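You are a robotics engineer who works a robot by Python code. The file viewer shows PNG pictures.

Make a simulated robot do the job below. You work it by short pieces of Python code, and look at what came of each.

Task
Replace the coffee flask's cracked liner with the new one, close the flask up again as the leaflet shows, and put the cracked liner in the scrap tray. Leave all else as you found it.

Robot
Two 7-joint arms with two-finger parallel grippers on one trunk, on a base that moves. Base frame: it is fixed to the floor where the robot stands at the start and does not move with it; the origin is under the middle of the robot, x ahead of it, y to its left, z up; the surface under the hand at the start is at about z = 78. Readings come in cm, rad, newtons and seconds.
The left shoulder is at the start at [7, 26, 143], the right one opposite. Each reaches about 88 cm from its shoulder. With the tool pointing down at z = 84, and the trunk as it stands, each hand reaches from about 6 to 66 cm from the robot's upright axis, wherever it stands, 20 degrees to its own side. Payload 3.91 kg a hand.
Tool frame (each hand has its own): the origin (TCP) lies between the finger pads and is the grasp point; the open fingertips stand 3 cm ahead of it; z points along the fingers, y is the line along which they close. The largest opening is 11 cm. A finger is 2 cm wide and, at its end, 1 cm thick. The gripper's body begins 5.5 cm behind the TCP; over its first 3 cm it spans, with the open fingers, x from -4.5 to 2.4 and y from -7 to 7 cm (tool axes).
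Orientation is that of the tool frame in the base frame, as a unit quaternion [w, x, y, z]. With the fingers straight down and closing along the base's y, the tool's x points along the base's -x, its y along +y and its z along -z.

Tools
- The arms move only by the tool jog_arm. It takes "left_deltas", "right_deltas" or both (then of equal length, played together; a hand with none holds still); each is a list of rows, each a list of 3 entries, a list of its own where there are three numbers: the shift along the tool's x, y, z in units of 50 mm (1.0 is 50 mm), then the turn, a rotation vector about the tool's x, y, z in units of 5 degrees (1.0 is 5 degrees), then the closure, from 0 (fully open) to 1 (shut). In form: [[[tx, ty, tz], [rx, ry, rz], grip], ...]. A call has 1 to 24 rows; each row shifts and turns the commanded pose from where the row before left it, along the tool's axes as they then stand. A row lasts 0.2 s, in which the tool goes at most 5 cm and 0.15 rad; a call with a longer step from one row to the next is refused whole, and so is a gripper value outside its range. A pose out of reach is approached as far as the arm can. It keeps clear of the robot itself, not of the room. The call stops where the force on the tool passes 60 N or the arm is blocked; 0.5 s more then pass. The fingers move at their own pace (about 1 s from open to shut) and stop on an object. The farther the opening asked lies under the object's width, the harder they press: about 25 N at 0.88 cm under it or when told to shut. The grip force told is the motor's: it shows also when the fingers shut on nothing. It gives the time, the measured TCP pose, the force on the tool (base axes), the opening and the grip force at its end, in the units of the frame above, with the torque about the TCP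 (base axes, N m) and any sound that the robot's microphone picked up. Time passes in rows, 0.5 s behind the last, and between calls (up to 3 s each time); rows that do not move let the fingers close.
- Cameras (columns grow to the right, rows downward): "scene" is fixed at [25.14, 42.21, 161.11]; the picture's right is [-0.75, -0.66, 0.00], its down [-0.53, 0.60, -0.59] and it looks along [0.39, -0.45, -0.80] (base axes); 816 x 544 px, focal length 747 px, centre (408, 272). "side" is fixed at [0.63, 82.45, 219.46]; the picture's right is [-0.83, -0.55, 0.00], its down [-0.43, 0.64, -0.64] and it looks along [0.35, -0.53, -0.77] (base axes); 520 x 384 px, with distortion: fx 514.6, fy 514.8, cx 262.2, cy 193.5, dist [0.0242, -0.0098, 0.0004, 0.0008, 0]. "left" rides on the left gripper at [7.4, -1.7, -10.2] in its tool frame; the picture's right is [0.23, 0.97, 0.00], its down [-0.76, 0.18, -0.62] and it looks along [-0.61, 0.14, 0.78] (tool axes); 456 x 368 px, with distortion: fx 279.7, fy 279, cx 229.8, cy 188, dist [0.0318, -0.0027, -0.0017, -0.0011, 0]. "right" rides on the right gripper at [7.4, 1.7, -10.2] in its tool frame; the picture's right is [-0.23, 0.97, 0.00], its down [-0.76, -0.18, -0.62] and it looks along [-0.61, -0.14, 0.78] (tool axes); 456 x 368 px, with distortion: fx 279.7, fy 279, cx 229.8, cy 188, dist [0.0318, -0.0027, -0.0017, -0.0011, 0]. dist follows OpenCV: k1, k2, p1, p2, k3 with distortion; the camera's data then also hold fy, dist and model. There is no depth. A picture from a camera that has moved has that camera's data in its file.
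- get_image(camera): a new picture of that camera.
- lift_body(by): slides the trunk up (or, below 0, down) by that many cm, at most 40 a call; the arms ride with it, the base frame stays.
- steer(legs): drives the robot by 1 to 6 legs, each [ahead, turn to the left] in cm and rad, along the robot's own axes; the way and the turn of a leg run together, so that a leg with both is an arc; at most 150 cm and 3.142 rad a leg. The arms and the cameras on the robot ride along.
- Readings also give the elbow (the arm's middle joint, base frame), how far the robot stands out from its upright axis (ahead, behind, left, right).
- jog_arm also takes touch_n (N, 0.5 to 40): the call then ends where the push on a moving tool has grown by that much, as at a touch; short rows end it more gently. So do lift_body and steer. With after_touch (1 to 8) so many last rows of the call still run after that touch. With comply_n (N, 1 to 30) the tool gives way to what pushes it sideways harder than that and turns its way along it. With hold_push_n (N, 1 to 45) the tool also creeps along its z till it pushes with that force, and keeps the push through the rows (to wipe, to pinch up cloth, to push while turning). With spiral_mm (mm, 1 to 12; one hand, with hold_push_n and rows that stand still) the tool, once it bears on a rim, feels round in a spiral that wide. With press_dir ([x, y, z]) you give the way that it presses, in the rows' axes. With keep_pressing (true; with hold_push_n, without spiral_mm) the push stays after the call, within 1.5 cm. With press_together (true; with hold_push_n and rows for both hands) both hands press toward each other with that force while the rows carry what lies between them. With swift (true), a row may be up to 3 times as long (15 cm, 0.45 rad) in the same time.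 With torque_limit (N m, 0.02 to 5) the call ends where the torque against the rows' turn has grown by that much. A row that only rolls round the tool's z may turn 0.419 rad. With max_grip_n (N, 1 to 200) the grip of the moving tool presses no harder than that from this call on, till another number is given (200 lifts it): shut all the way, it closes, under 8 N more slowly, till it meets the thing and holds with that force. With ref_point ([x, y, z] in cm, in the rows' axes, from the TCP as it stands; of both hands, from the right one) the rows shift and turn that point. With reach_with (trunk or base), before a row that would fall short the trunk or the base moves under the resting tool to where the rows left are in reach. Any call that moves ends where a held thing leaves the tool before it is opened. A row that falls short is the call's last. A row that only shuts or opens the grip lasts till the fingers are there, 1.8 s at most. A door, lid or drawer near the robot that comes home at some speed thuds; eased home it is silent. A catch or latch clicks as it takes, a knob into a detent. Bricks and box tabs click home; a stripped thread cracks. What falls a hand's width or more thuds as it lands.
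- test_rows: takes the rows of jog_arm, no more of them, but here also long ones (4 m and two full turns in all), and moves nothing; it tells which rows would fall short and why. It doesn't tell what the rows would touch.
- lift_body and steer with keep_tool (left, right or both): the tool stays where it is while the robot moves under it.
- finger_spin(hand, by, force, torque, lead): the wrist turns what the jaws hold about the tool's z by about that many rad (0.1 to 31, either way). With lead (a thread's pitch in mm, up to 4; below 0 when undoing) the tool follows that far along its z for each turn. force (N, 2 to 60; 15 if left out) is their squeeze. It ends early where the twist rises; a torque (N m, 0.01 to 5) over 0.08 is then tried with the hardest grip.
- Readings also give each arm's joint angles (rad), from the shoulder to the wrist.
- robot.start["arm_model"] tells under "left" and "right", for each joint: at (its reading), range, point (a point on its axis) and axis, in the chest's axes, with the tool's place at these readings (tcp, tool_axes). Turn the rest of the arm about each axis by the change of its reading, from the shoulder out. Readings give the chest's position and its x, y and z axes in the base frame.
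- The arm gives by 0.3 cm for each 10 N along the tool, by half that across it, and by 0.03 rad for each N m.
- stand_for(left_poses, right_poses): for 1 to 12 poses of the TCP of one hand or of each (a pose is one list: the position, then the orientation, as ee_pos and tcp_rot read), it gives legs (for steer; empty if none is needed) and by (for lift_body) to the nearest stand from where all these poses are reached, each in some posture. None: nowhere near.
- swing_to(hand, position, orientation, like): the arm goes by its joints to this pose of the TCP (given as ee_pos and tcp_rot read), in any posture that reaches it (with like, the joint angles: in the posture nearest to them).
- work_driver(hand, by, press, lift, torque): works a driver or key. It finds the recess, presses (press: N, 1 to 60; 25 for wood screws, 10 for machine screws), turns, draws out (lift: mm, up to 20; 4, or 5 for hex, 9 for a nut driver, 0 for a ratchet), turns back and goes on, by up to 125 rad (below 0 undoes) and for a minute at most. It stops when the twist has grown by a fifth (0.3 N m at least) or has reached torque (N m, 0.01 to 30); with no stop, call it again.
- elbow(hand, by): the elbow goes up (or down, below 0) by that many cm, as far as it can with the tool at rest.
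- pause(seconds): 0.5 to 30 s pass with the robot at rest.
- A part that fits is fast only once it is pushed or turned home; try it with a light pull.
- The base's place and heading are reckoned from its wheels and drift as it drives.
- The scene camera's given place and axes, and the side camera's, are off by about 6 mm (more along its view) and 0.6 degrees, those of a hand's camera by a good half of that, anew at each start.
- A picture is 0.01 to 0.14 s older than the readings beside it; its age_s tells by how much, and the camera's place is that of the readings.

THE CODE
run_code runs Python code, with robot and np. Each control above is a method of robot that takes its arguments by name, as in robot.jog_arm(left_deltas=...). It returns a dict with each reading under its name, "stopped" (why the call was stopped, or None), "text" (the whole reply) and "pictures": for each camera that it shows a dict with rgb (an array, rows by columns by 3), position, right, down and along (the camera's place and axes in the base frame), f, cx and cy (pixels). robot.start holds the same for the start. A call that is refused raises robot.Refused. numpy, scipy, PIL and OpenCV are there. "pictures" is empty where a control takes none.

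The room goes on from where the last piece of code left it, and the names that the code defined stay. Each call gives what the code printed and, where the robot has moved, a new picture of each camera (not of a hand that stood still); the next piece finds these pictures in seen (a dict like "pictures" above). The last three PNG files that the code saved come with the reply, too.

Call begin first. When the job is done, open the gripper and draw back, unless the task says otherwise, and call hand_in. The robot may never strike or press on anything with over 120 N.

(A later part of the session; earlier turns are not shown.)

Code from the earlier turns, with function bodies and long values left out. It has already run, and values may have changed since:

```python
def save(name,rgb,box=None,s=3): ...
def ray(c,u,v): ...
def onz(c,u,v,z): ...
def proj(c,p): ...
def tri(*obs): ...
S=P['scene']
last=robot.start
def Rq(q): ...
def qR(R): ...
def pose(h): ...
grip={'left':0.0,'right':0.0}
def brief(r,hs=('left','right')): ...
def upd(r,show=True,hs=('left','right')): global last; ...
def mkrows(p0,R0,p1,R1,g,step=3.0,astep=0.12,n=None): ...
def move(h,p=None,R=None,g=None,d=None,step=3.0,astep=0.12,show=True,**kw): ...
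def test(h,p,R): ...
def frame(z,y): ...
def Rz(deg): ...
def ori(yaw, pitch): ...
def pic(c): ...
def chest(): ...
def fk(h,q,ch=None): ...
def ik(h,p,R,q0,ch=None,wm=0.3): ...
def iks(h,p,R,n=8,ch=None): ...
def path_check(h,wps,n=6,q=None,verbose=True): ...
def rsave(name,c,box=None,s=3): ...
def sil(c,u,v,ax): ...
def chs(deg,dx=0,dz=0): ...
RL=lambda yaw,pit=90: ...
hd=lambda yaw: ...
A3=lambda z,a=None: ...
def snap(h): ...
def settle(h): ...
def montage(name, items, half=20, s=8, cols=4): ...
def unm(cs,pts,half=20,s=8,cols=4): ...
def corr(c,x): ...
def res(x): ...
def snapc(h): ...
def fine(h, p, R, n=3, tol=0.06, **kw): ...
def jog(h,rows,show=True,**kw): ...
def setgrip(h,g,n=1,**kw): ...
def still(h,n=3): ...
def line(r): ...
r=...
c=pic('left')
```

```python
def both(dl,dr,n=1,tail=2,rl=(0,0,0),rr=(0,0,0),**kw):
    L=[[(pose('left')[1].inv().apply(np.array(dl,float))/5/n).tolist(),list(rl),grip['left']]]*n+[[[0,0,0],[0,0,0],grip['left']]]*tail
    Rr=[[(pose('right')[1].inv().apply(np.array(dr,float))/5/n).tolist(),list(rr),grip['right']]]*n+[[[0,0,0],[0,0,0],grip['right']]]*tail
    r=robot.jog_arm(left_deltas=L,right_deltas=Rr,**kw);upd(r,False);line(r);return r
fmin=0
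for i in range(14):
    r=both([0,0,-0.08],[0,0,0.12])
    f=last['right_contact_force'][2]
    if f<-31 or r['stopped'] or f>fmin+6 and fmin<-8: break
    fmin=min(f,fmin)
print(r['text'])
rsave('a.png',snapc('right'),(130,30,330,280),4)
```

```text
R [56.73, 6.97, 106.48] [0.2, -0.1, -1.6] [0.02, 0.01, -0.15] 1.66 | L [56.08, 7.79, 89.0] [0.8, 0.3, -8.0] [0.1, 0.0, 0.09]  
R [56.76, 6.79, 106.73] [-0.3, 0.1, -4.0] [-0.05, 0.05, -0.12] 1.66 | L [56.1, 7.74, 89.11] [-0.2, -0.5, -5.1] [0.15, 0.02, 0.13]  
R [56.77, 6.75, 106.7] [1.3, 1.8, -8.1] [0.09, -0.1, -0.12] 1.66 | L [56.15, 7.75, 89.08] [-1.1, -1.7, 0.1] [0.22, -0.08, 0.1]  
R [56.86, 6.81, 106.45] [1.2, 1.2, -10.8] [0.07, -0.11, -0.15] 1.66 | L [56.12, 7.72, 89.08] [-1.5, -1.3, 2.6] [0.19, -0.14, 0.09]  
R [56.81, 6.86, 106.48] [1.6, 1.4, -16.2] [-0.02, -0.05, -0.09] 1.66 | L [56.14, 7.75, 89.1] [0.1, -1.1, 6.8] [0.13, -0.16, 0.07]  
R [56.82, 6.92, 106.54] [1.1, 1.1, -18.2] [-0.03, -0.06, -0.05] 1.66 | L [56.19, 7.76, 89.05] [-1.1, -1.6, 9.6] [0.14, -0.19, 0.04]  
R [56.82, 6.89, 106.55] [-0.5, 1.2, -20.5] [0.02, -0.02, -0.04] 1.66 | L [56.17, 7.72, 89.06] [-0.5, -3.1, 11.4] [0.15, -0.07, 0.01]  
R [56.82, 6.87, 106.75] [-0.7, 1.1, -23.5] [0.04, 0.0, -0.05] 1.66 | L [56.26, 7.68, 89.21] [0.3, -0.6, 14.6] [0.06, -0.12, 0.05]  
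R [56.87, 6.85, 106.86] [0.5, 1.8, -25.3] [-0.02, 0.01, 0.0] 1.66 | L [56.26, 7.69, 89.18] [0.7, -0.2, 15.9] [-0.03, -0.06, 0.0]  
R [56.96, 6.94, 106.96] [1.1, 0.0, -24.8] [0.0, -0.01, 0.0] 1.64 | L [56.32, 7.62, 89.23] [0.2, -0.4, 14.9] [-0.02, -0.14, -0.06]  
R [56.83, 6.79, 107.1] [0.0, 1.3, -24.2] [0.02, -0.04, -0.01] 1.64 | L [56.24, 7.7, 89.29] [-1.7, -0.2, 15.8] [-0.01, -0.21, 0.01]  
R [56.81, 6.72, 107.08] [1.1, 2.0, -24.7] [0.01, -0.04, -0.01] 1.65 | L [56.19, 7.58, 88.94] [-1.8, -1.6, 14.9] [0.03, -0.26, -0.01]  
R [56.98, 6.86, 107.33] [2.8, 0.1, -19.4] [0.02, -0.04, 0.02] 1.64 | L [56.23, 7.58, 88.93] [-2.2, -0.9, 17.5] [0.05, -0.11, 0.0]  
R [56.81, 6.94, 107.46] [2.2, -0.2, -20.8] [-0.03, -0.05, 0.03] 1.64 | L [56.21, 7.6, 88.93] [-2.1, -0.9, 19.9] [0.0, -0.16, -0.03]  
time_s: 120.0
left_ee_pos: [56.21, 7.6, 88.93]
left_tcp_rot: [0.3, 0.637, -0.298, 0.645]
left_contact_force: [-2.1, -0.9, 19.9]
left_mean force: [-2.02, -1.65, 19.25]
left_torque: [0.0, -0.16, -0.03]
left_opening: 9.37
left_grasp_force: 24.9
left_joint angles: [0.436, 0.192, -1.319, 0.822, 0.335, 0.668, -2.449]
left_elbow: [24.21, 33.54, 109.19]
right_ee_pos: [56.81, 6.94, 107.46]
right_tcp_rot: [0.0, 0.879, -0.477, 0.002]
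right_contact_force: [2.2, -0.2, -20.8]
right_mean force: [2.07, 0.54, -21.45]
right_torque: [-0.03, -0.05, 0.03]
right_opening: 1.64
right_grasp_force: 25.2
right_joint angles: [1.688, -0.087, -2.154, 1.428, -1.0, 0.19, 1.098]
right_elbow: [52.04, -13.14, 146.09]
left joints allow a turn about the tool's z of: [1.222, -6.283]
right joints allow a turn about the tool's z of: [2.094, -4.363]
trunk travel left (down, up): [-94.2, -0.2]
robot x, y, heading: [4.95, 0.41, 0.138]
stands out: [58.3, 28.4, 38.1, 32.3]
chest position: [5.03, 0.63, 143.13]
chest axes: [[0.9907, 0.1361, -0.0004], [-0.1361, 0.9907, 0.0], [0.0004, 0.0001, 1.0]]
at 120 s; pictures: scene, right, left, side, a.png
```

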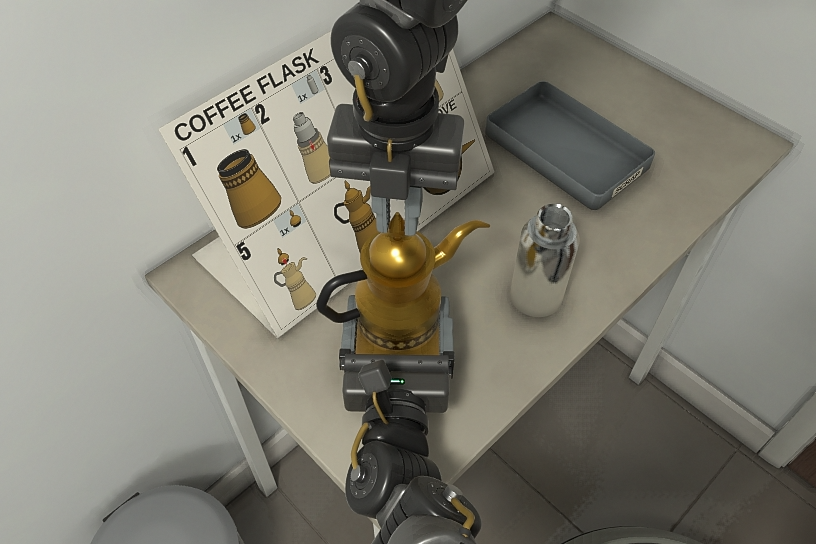

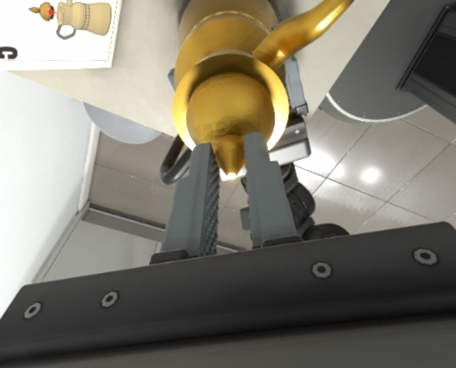

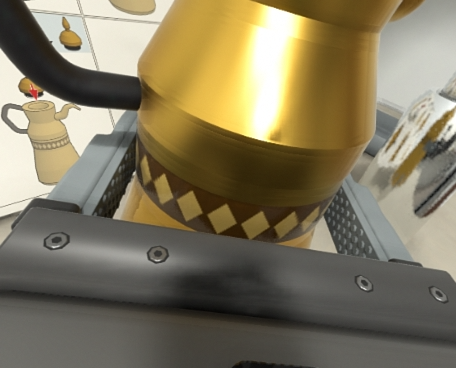

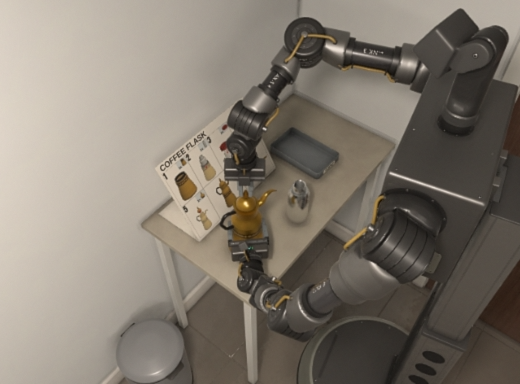

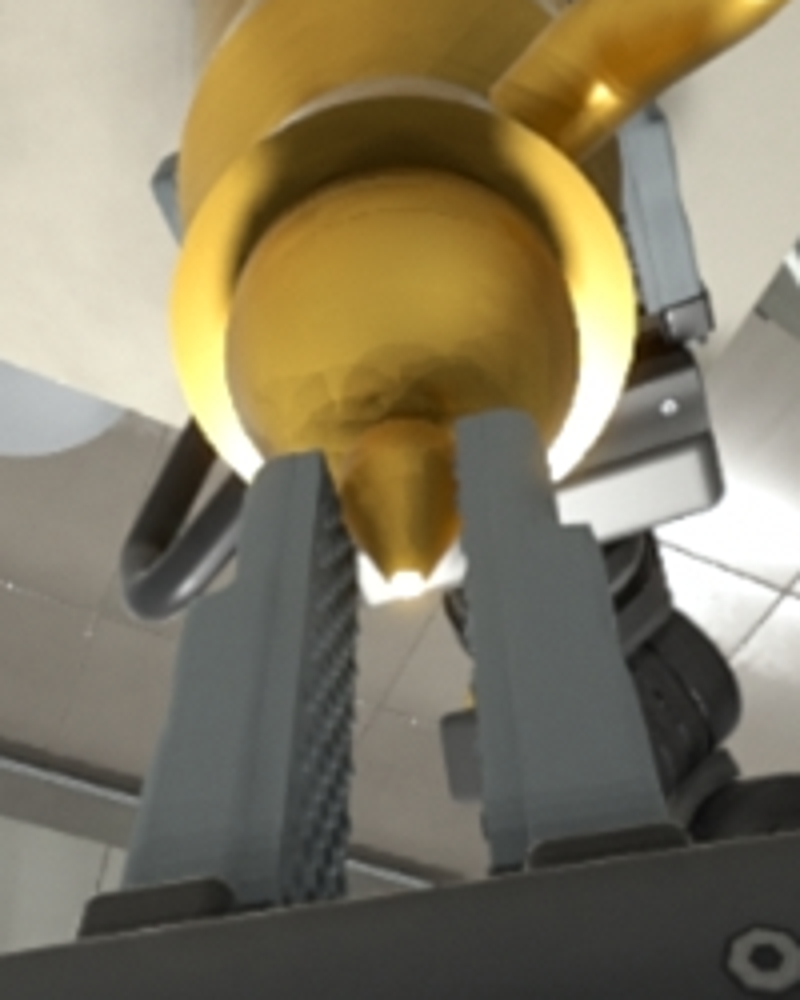

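```python
r=both([0,0,0.62],[0,0,-0.65],n=5)
r=setgrip('right',0.41,3,show=False);line(r)
r=move('right',A3(108),ori(67,0),show=False);line(r)
r=move('right',A3(104.2),ori(67,0),step=1,touch_n=4,show=False);line(r)
r=move('right',d=[0,0,-2],step=0.12,touch_n=3,show=False);line(r)
rsave('a.png',snapc('right'),(110,50,350,280),4)
rsave('b.png',pic('scene'),(300,150,500,350),5)
```

```text
R [56.81, 6.96, 107.45] [1.6, -1.2, 1.1] [-0.07, -0.02, 0.02] 1.63 | L [56.2, 7.61, 88.94] [2.1, -2.3, 3.0] [-0.11, -0.28, -0.02]  
R [56.7, 6.89, 107.52] [-0.2, 0.2, 0.4] [0.02, -0.01, 0.0] 6.53 | L [56.34, 7.61, 88.93] [4.8, -3.5, 2.1] [0.04, -0.03, -0.05]  
R [56.78, 7.1, 108.09] [-0.1, 0.3, -1.4] [-0.03, 0.0, 0.03] 6.53 | L [56.33, 7.61, 88.93] [4.4, -2.8, 3.5] [0.09, -0.03, -0.1]  
R [56.82, 6.61, 104.14] [-0.7, 0.2, 0.5] [-0.02, 0.0, 0.0] 6.53 | L [56.33, 7.61, 88.92] [3.0, -1.6, 1.1] [0.08, -0.03, -0.1]  
t 131.1 stopped: stopped in row 14 (right hand): the force on the tool changed by as much as was asked; the commanded pose now lies on the row's line, as far along as the tool got
  right pos [56.93, 6.86, 102.82] z [0.003, -0.005, -1.0] y [-0.922, 0.388, -0.005] F [0.7, 0.0, 0.3] T [-0.03, -0.05, 0.01] open 6.53 gf 0.0
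   | right joints allow a turn about the tool's z of: [1.222, -5.236]
   | stopped in row 14 (right hand): the force on the tool changed by as much as was asked; the commanded pose now lies on the row's line, as far along as the tool got
R [56.93, 6.86, 102.82] [0.7, 0.0, 0.3] [-0.03, -0.05, 0.01] 6.53 | L [56.32, 7.62, 88.92] [0.3, -1.8, 0.3] [0.13, -0.02, -0.22] stopped in row 14 (right hand): the force on the tool changed by as much as was asked; the commanded pose now lies on the row's line, as far along as the tool got
at 131 s; pictures: scene, right, left, side, a.png, b.png
```

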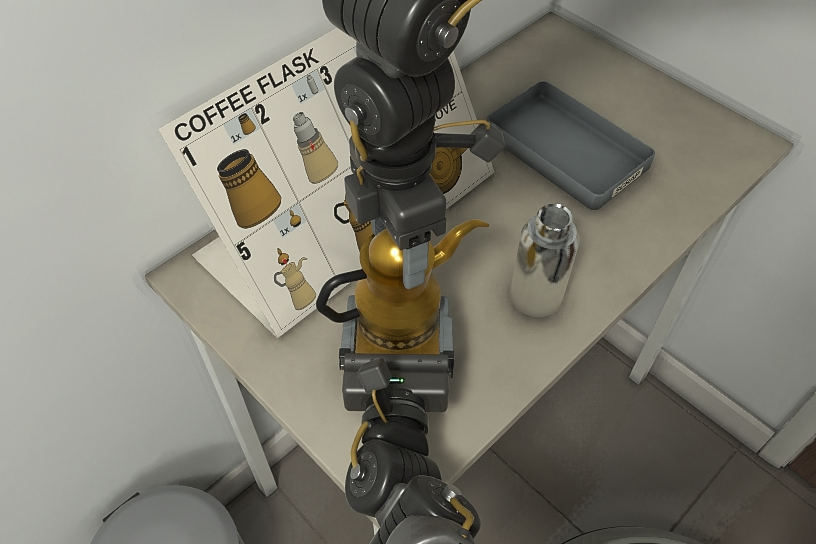

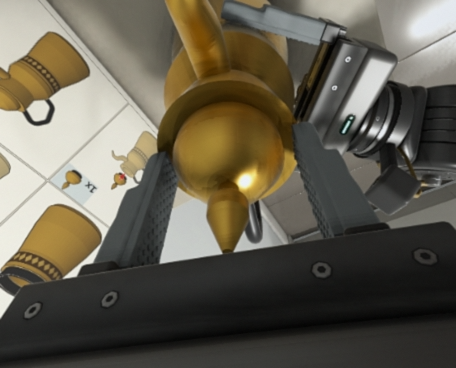

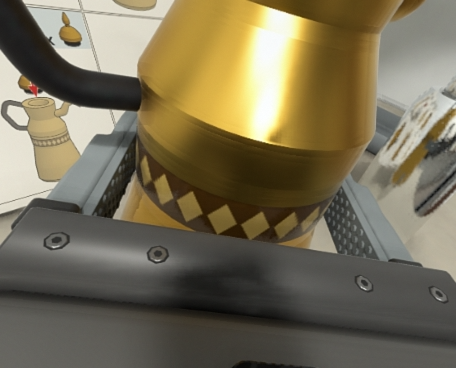

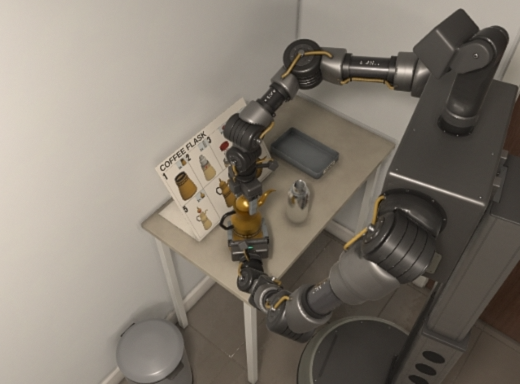

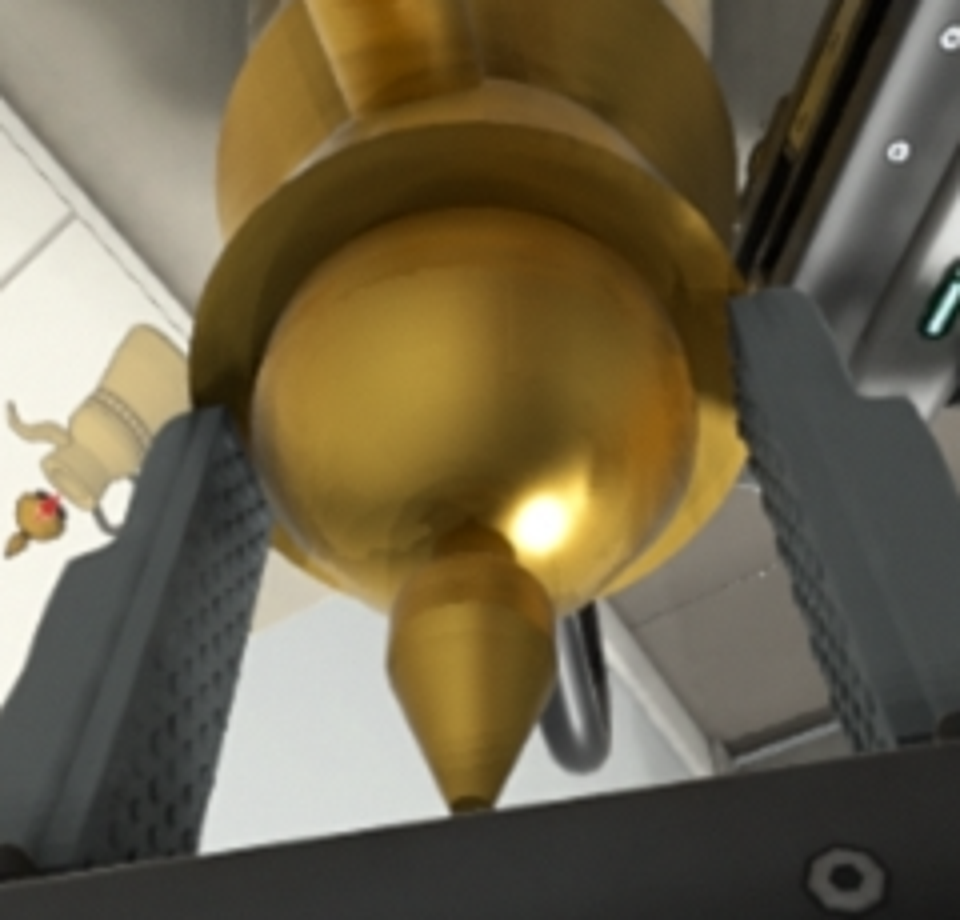

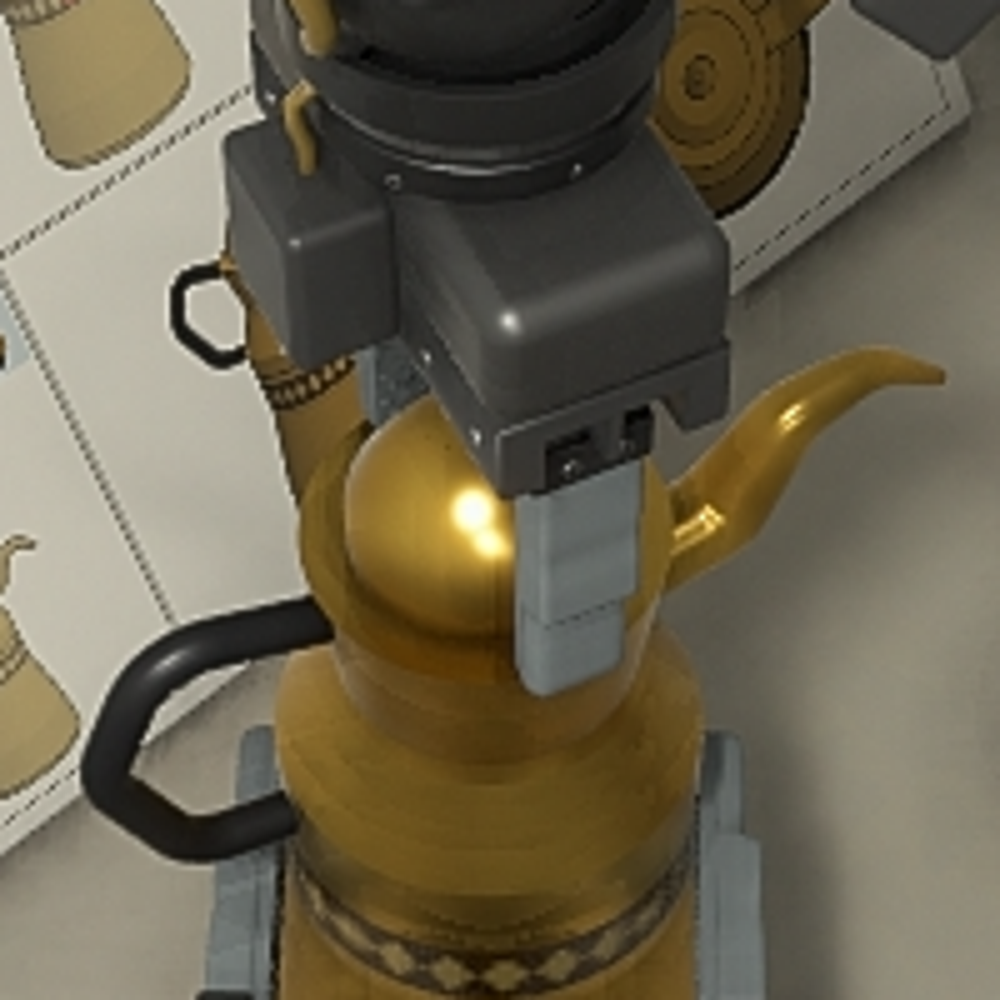

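```python
c=snapc('right');pt=onz(c,228,252.3,106.57);print(pt,pose('right')[0])
d=pt-pose('right')[0];d[2]=0.14
move('right',d=d,show=False)
r=setgrip('right',0.46,show=False);r=setgrip('right',1.0,4,show=False);line(r)
for i in range(8):
    r=jog('right',[[[0,0,0],[0,0,-0.3],1.0]]*2+[[[0,0,0],[0,0,0],1.0]]*2,show=False,torque_limit=0.6);line(r)
    if r['stopped'] or abs(last['right_torque'][2])>0.7: break
brief(last)
rsave('a.png',snapc('right'),(110,50,350,280),4)
```

```text
[ 57.16   7.01 106.57] [ 56.93   6.86 102.82]
R [57.2, 6.93, 102.91] [-0.8, -1.0, -0.1] [0.02, 0.0, 0.03] 5.71 | L [56.32, 7.63, 88.92] [0.5, -0.7, 0.5] [0.16, 0.0, -0.17]  
R [57.18, 6.93, 102.91] [-0.1, 0.0, 0.9] [0.03, -0.05, -0.34] 5.71 | L [56.3, 7.62, 88.92] [-0.2, -0.9, -1.0] [0.18, 0.02, -0.09]  
R [57.18, 6.91, 102.92] [-0.9, 1.7, -0.6] [0.05, 0.04, -0.36] 5.71 | L [56.3, 7.61, 88.93] [-0.8, -1.9, 0.5] [0.02, 0.0, 0.23]  
R [57.17, 6.91, 102.92] [-2.2, 2.5, 2.9] [-0.01, -0.07, -0.31] 5.71 | L [56.3, 7.61, 88.93] [0.1, -0.4, 0.7] [0.1, 0.01, 0.07]  
R [57.18, 6.92, 102.93] [-1.9, 1.1, 0.5] [0.03, 0.03, -0.18] 5.71 | L [56.31, 7.61, 88.93] [0.5, -0.6, 0.8] [0.05, -0.11, 0.06]  
R [57.15, 6.93, 102.92] [-0.7, 0.2, 3.3] [0.03, 0.0, -0.27] 5.71 | L [56.31, 7.62, 88.92] [0.2, -1.0, 0.0] [0.06, 0.0, 0.07]  
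R [57.14, 6.94, 102.93] [-0.5, 1.3, 0.2] [0.0, -0.01, -0.22] 5.71 | L [56.31, 7.62, 88.92] [-0.9, -0.4, 0.2] [-0.03, -0.16, 0.19]  
R [57.15, 6.93, 102.93] [-1.6, 1.0, 0.0] [0.03, 0.01, -0.16] 5.71 | L [56.32, 7.62, 88.93] [1.0, -0.1, -0.5] [0.04, -0.03, 0.17]  
R [57.18, 6.95, 102.94] [-3.4, -0.8, 2.8] [0.03, 0.13, 0.02] 5.71 | L [56.34, 7.63, 88.94] [2.7, 0.4, -1.4] [-0.08, -0.14, -0.04]  
t 141.9 stopped: None
  left pos [56.34, 7.63, 88.94] z [0.646, -0.763, -0.003] y [-0.763, -0.646, 0.003] F [2.7, 0.4, -1.4] T [-0.08, -0.14, -0.04] open 9.35 gf 24.7
  right pos [57.18, 6.95, 102.94] z [0.003, -0.006, -1.0] y [-1.0, -0.014, -0.003] F [-3.4, -0.8, 2.8] T [0.03, 0.13, 0.02] open 5.71 gf 24.8
   | right joints allow a turn about the tool's z of: [1.571, -4.712]
at 142 s; pictures: scene, right, left, side, a.png
```

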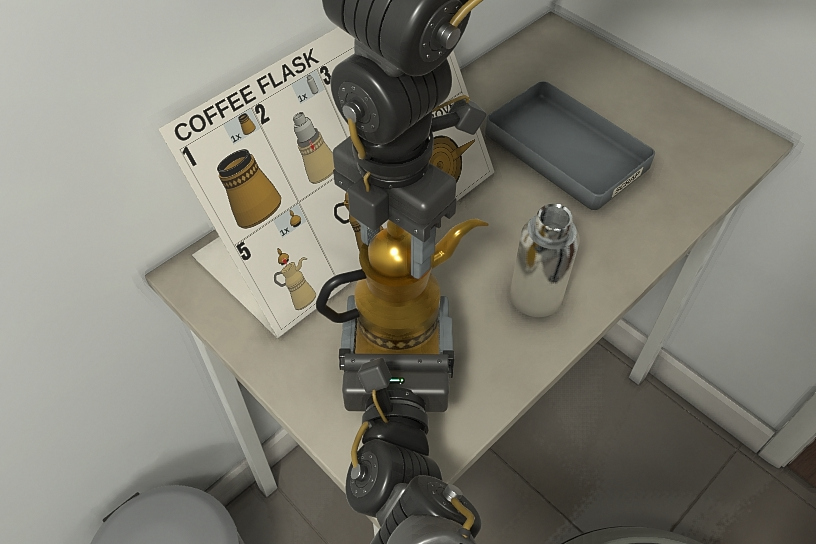

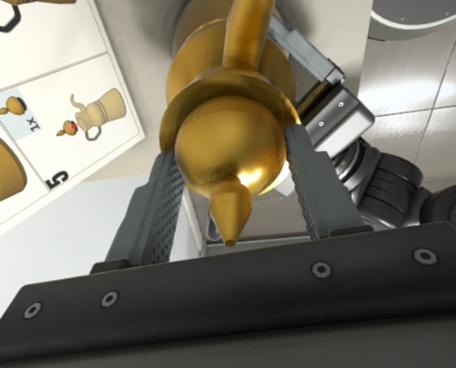

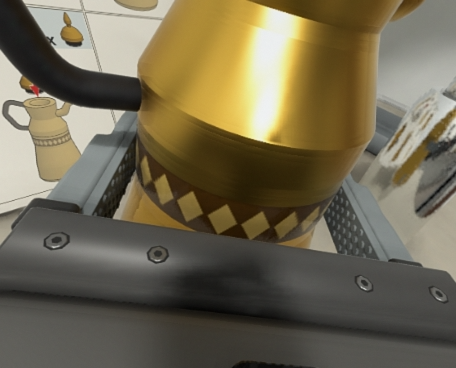

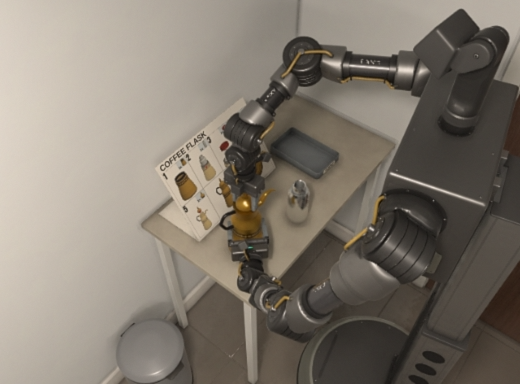

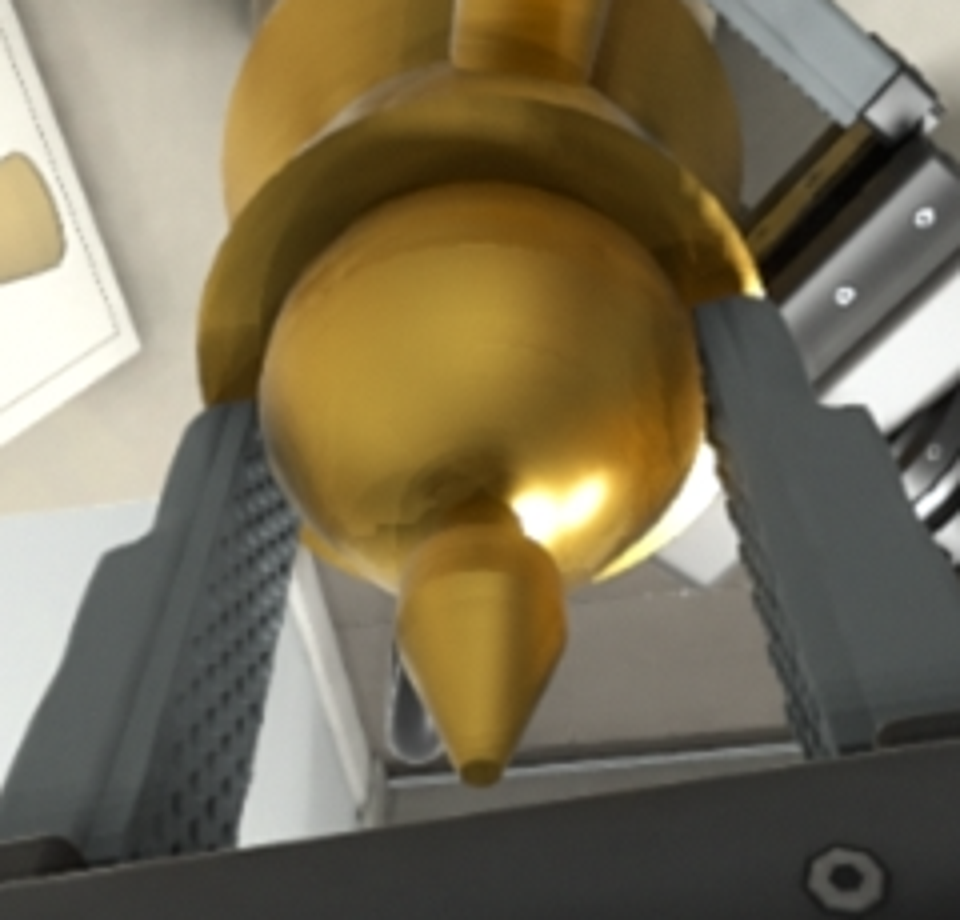

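```python
def yaw_of(h='right'):
    x=pose(h)[1].as_matrix()[:,0];return float(np.degrees(np.arctan2(-x[1],-x[0]))%360)
def turn_step(deg,dw,n=2,tail=2,**kw):
    # deg: anticlockwise seen from above; dw: world shift
    R=pose('right')[1];rows=[]
    for i in range(n):
        rows.append([(R.inv().apply(np.array(dw,float))/5/n).tolist(),[0,0,-deg/5/n],grip['right']]);R=R*Rz(-deg/n)
    rows+=[[[0,0,0],[0,0,0],grip['right']]]*tail
    return jog('right',rows,show=False,**kw)
def MF(r,h='right'): return np.array(r.get(h+'_mean force',r[h+'_contact_force']),float)
F=np.array(last['right_contact_force']);z0=last['right_ee_pos'][2]
for i in range(12):
    dw=np.r_[np.clip(F[:2]*0.012,-0.05,0.05),np.clip((F[2]+4)*0.025,-0.1,0.25)]
    r=turn_step(20,dw,torque_limit=0.5,tail=3);F=MF(r);print(round(yaw_of()),F,end=' ');line(r)
    if r['stopped'] or last['right_ee_pos'][2]-z0>1.8: break
rsave('a.png',snapc('right'),(110,50,350,280),4)
rsave('b.png',pic('scene'),(300,150,500,350),5)
```

```text
111 [-2.5   1.49  0.03] R [56.96, 7.0, 103.05] [-2.9, 1.1, 0.2] [0.08, -0.03, -0.06] 5.71 | L [56.36, 7.63, 88.95] [0.8, -0.8, 0.8] [0.03, 0.13, 0.08]  
131 [-2.68  0.86  0.04] R [56.98, 6.98, 103.08] [-2.7, 0.2, -0.2] [0.16, -0.15, -0.04] 5.71 | L [56.38, 7.63, 88.96] [4.0, -0.6, 0.6] [0.02, 0.04, 0.09]  
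151 [-3.12  0.32 -1.33] R [56.92, 6.88, 103.26] [-2.9, -1.0, -1.1] [0.24, 0.06, 0.03] 5.71 | L [56.36, 7.81, 89.01] [3.1, 1.3, 1.2] [-0.22, 0.05, 0.08]  
171 [-1.89 -1.13 -5.05] R [56.88, 6.84, 103.28] [-1.7, -0.7, -5.8] [0.0, 0.02, -0.04] 5.71 | L [56.36, 7.82, 89.0] [2.7, 1.2, 1.0] [-0.03, 0.08, 0.09]  
191 [-2.57 -1.17 -6.24] R [56.77, 6.95, 103.21] [-2.6, -2.5, -4.6] [0.14, 0.15, -0.03] 5.71 | L [56.32, 7.81, 89.0] [2.3, 3.0, 2.2] [-0.31, 0.0, 0.07]  
211 [-1.95 -2.65 -2.85] R [57.0, 6.78, 103.27] [-1.8, -3.4, -2.8] [0.07, 0.07, 0.05] 5.71 | L [56.2, 7.89, 89.04] [1.6, 4.1, 2.1] [-0.19, -0.09, 0.07]  
231 [-1.35 -2.52 -2.89] R [56.83, 6.73, 103.23] [-0.7, -3.3, -3.7] [0.02, 0.05, -0.02] 5.71 | L [56.18, 7.87, 89.03] [0.3, 2.4, 1.9] [0.0, -0.05, 0.01]  
251 [-0.08 -3.17 -3.12] R [56.83, 6.68, 103.24] [0.0, -4.0, -2.0] [-0.01, 0.14, -0.01] 5.66 | L [56.18, 7.86, 89.01] [-0.2, 2.7, 0.6] [-0.08, -0.14, 0.08]  
271 [ 0.48 -1.57 -2.54] R [56.84, 6.76, 103.3] [0.5, -2.0, -1.9] [-0.03, -0.03, -0.02] 5.66 | L [56.18, 7.88, 89.01] [-0.5, 2.9, 1.2] [0.21, 0.06, -0.11]  
291 [ 2.53 -2.86 -4.26] R [57.0, 6.74, 103.33] [2.7, -2.6, -4.0] [-0.09, -0.1, -0.06] 5.66 | L [56.18, 7.93, 89.02] [-1.1, 3.6, 2.5] [0.05, -0.04, -0.01]  
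311 [ 2.76 -1.91 -3.09] R [57.05, 6.86, 103.34] [2.3, -1.6, -4.0] [-0.06, 0.04, -0.04] 5.66 | L [56.19, 7.91, 89.02] [-0.9, 3.7, 1.9] [-0.04, -0.03, -0.03]  
331 [ 3.75 -0.28 -4.47] R [57.01, 6.86, 103.37] [4.0, -0.9, -4.6] [0.0, -0.11, 0.04] 5.66 | L [56.16, 7.88, 89.03] [-4.6, 2.3, 3.9] [0.18, -0.17, -0.26]
at 155 s; pictures: scene, right, left, side, a.png, b.png
```

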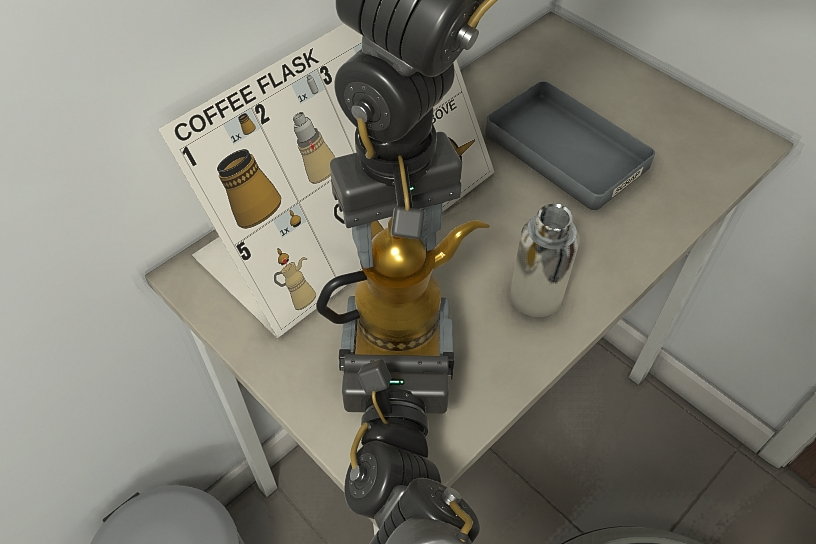

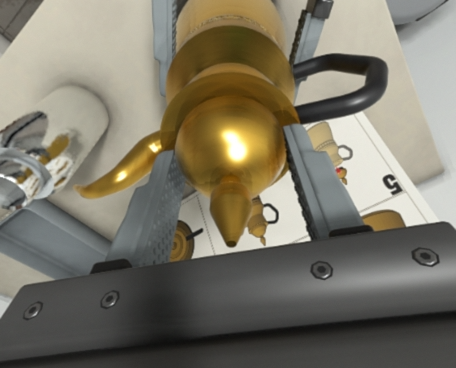

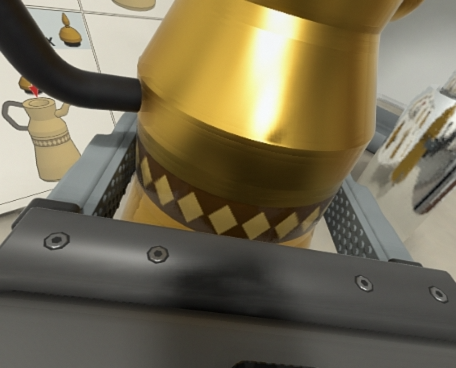

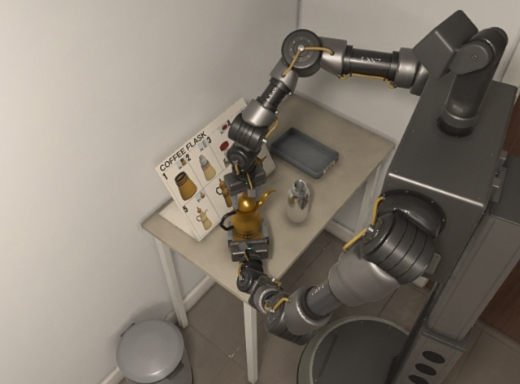

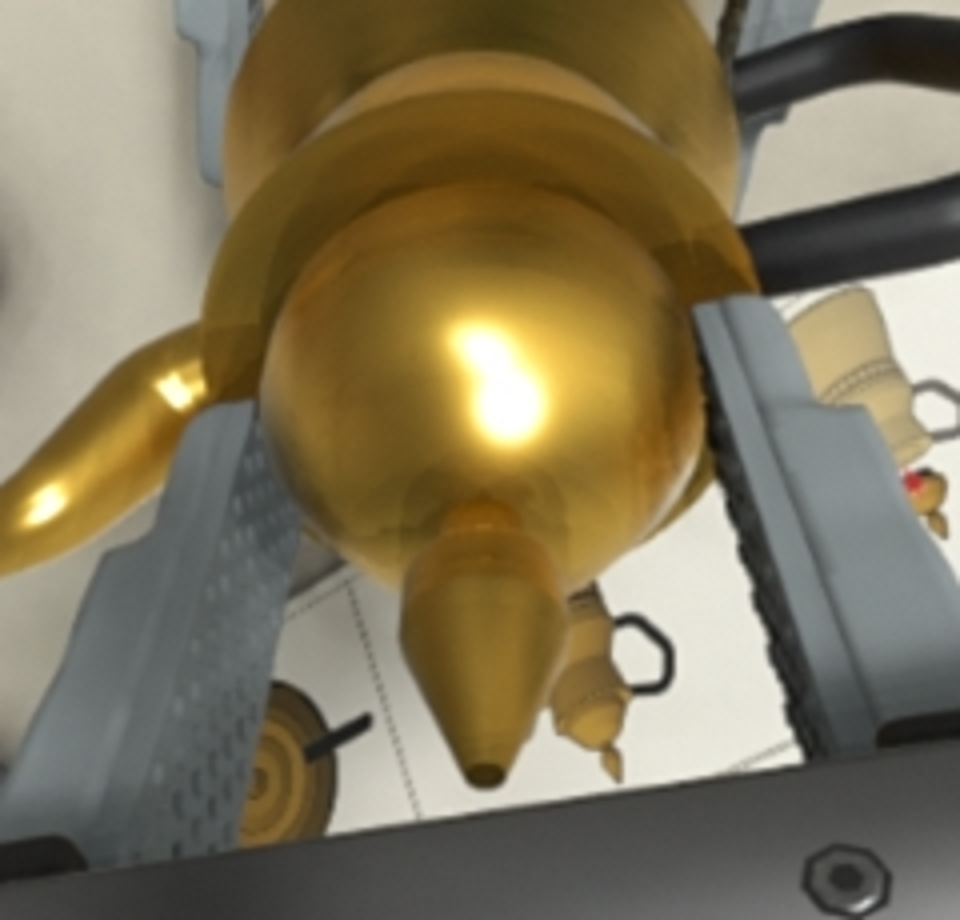

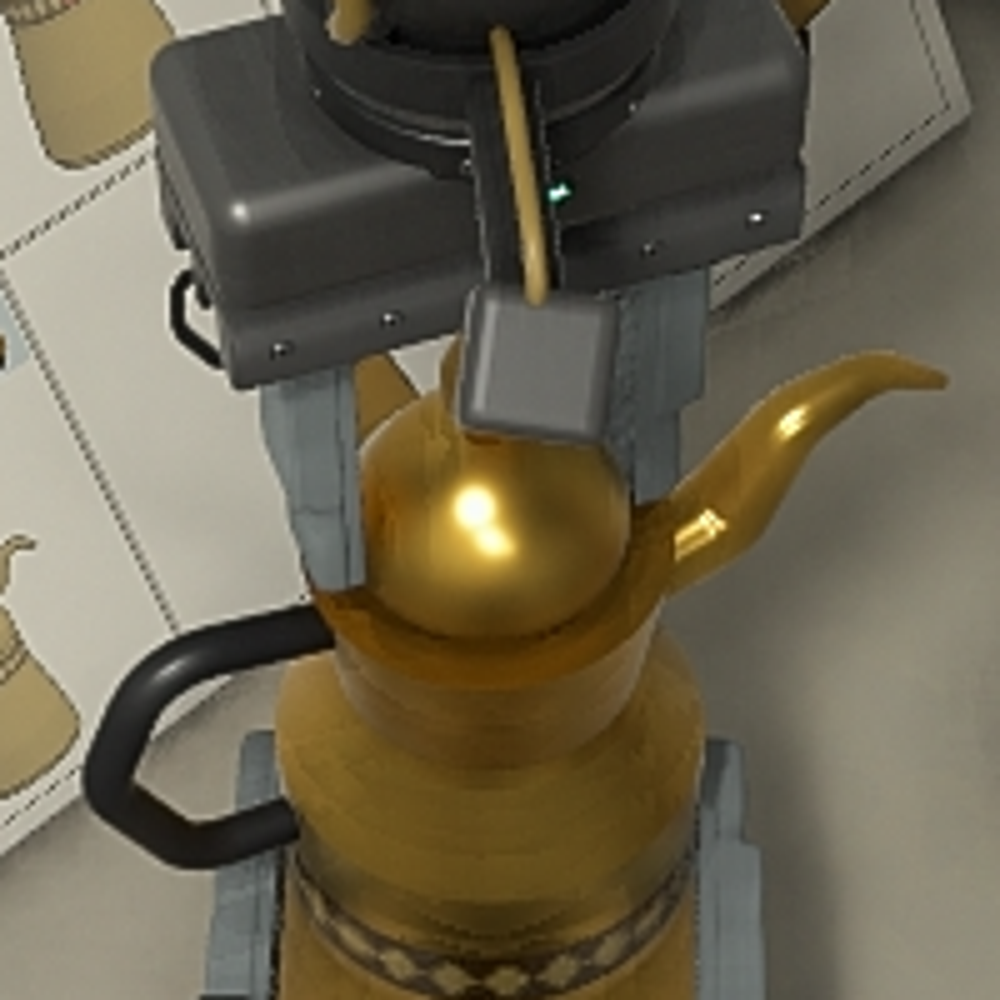

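```python
def yaw_to(target,show=False,dw=(0,0,0),**kw):
    # plain roll about the vertical; yaw runs between 25 and 350 without wrapping
    d=target-yaw_of();n=max(1,int(np.ceil(abs(d)/20)))
    R=pose('right')[1];rows=[]
    for i in range(n):
        rows.append([(R.inv().apply(np.array(dw,float))/5/n).tolist(),[0,0,-d/5/n],grip['right']]);R=R*Rz(-d/n)
    return jog('right',rows,show=show,**kw)
r=turn_step(0,[0,0,-0.08]);r=setgrip('right',0.40,3,show=False);line(r)
r=yaw_to(35,dw=[-0.08,0.03,0]);line(r);print(yaw_of(),last['right_joint angles'])
r=move('right',[56.92,6.88,103.25],ori(35,0),show=False);line(r)
r=setgrip('right',0.46,show=False);r=setgrip('right',1.0,4,show=False);line(r)
F=MF(r);z0=last['right_ee_pos'][2];turned=264
for i in range(15):
    dw=np.r_[np.clip(F[:2]*0.012,-0.05,0.05),np.clip((F[2]+4)*0.025+0.02,-0.1,0.25)]
    r=turn_step(20,dw,torque_limit=0.5,tail=3);F=MF(r);turned+=20;print(turned,round(yaw_of()),F,end=' ');line(r)
    if r['stopped'] or last['right_ee_pos'][2]-z0>1.2: break
rsave('a.png',snapc('right'),(110,50,350,280),4)
rsave('b.png',pic('scene'),(300,150,500,350),5)
```

```text
R [56.9, 6.72, 103.53] [-0.1, -0.4, 0.0] [-0.01, -0.03, -0.03] 6.55 | L [56.18, 7.88, 89.01] [-1.5, 1.8, -0.8] [-0.04, -0.13, -0.01]  
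R [56.79, 6.8, 103.51] [0.0, 0.3, -0.2] [-0.06, 0.01, -0.01] 6.55 | L [56.19, 7.86, 89.02] [-0.9, 0.4, -0.7] [0.06, -0.13, 0.05]  
34.66008714826375 [1.45, -0.033, -1.868, 1.279, -1.26, -0.033, 2.429]
R [56.94, 6.86, 103.14] [-0.3, -0.1, 0.0] [-0.03, 0.03, 0.01] 6.55 | L [56.19, 7.86, 89.02] [-0.9, 0.5, -1.3] [0.15, -0.01, 0.04]  
R [56.97, 6.88, 103.12] [-1.8, -0.1, 0.2] [-0.03, 0.0, 0.03] 5.64 | L [56.2, 7.85, 89.02] [-1.2, 0.7, 1.1] [-0.03, -0.16, 0.12]  
284 55 [-1.06  1.44 -0.33] R [56.97, 6.77, 103.24] [-1.8, 1.3, 0.6] [-0.02, -0.03, -0.02] 5.64 | L [56.22, 7.84, 89.03] [-1.2, 0.3, 1.4] [0.06, 0.1, 0.11]  
304 75 [ 0.12 -0.23 -2.72] R [56.93, 6.78, 103.25] [1.0, -0.3, -3.3] [-0.06, -0.05, 0.01] 5.64 | L [56.21, 7.84, 89.02] [-1.7, 1.7, 3.0] [0.16, 0.1, -0.06]  
324 95 [ 0.18 -0.41 -2.97] R [56.93, 6.78, 103.28] [0.3, -0.7, -3.5] [-0.08, -0.02, -0.01] 5.64 | L [56.22, 7.84, 89.02] [-0.9, 0.6, 1.6] [0.15, 0.04, 0.08]  
344 115 [ 0.37 -1.89 -2.75] R [56.99, 6.82, 103.22] [-0.6, -1.0, -2.9] [-0.04, -0.03, -0.03] 5.64 | L [56.22, 7.84, 89.03] [-0.5, 0.7, 1.1] [0.07, -0.01, 0.1]  
364 135 [ 1.35 -1.24 -5.59] R [57.02, 6.84, 103.24] [1.2, -1.7, -5.9] [0.02, -0.04, 0.02] 5.64 | L [56.35, 7.82, 88.98] [-0.8, 1.4, 2.3] [0.04, -0.06, 0.01]  
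384 155 [-0.29 -0.82 -2.81] R [57.03, 6.8, 103.26] [-0.7, -1.6, -1.9] [0.06, 0.09, 0.06] 5.64 | L [56.35, 7.79, 88.98] [0.1, 2.0, 1.7] [0.0, -0.17, -0.03]  
404 175 [ 0.03 -0.17 -4.88] R [57.06, 6.71, 103.32] [1.1, -0.8, -6.0] [0.03, -0.04, 0.01] 5.64 | L [56.34, 7.77, 88.98] [-0.4, 0.3, 2.1] [0.08, -0.05, 0.01]  
424 195 [-1.83 -0.5  -3.02] R [57.11, 6.71, 103.35] [-1.8, 0.3, -3.1] [-0.01, -0.01, 0.0] 5.64 | L [56.36, 7.77, 88.99] [1.2, 0.3, 2.1] [0.01, -0.01, 0.07]  
444 215 [-0.77  0.06 -5.26] R [57.07, 6.68, 103.36] [-1.0, -0.1, -5.5] [0.05, -0.09, 0.02] 5.64 | L [56.28, 7.72, 88.92] [0.7, 0.9, 1.2] [0.04, -0.11, -0.08]  
464 235 [ 0.65  1.81 -5.66] R [57.07, 6.66, 103.48] [0.8, 1.2, -4.5] [0.0, -0.03, -0.01] 5.64 | L [56.27, 7.71, 88.92] [0.9, -1.3, 1.0] [0.02, -0.22, 0.16]  
484 255 [ 1.34  1.87 -2.35] R [57.08, 6.66, 103.5] [0.5, 2.0, -3.6] [0.0, -0.07, 0.02] 5.64 | L [56.27, 7.7, 88.92] [0.0, -0.2, 1.7] [0.14, 0.04, -0.08]  
504 275 [-0.12  0.43 -5.43] R [57.1, 6.68, 103.52] [-0.7, 0.1, -5.2] [0.02, 0.01, 0.01] 5.64 | L [56.27, 7.71, 88.92] [-0.5, 0.2, 1.7] [-0.11, -0.13, 0.12]  
524 295 [-0.57 -1.34 -2.3 ] R [57.04, 6.74, 103.5] [0.4, -1.8, -3.0] [-0.01, -0.02, 0.01] 5.64 | L [56.27, 7.71, 88.92] [0.5, 0.6, 0.7] [0.02, -0.07, 0.02]  
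544 315 [ 1.59  0.11 -5.14] R [56.99, 6.87, 103.43] [0.9, 0.1, -4.3] [0.0, -0.09, 0.0] 5.64 | L [56.21, 7.89, 88.89] [-1.5, 2.7, 2.1] [0.07, -0.19, -0.05]  
564 335 [ 0.99 -0.29 -2.82] R [56.99, 6.87, 103.45] [0.8, -0.2, -2.7] [-0.05, 0.0, 0.01] 5.64 | L [56.21, 7.88, 88.89] [-0.6, 2.5, 0.6] [0.02, -0.14, 0.02]
at 181 s; pictures: scene, right, left, side, a.png, b.png
```

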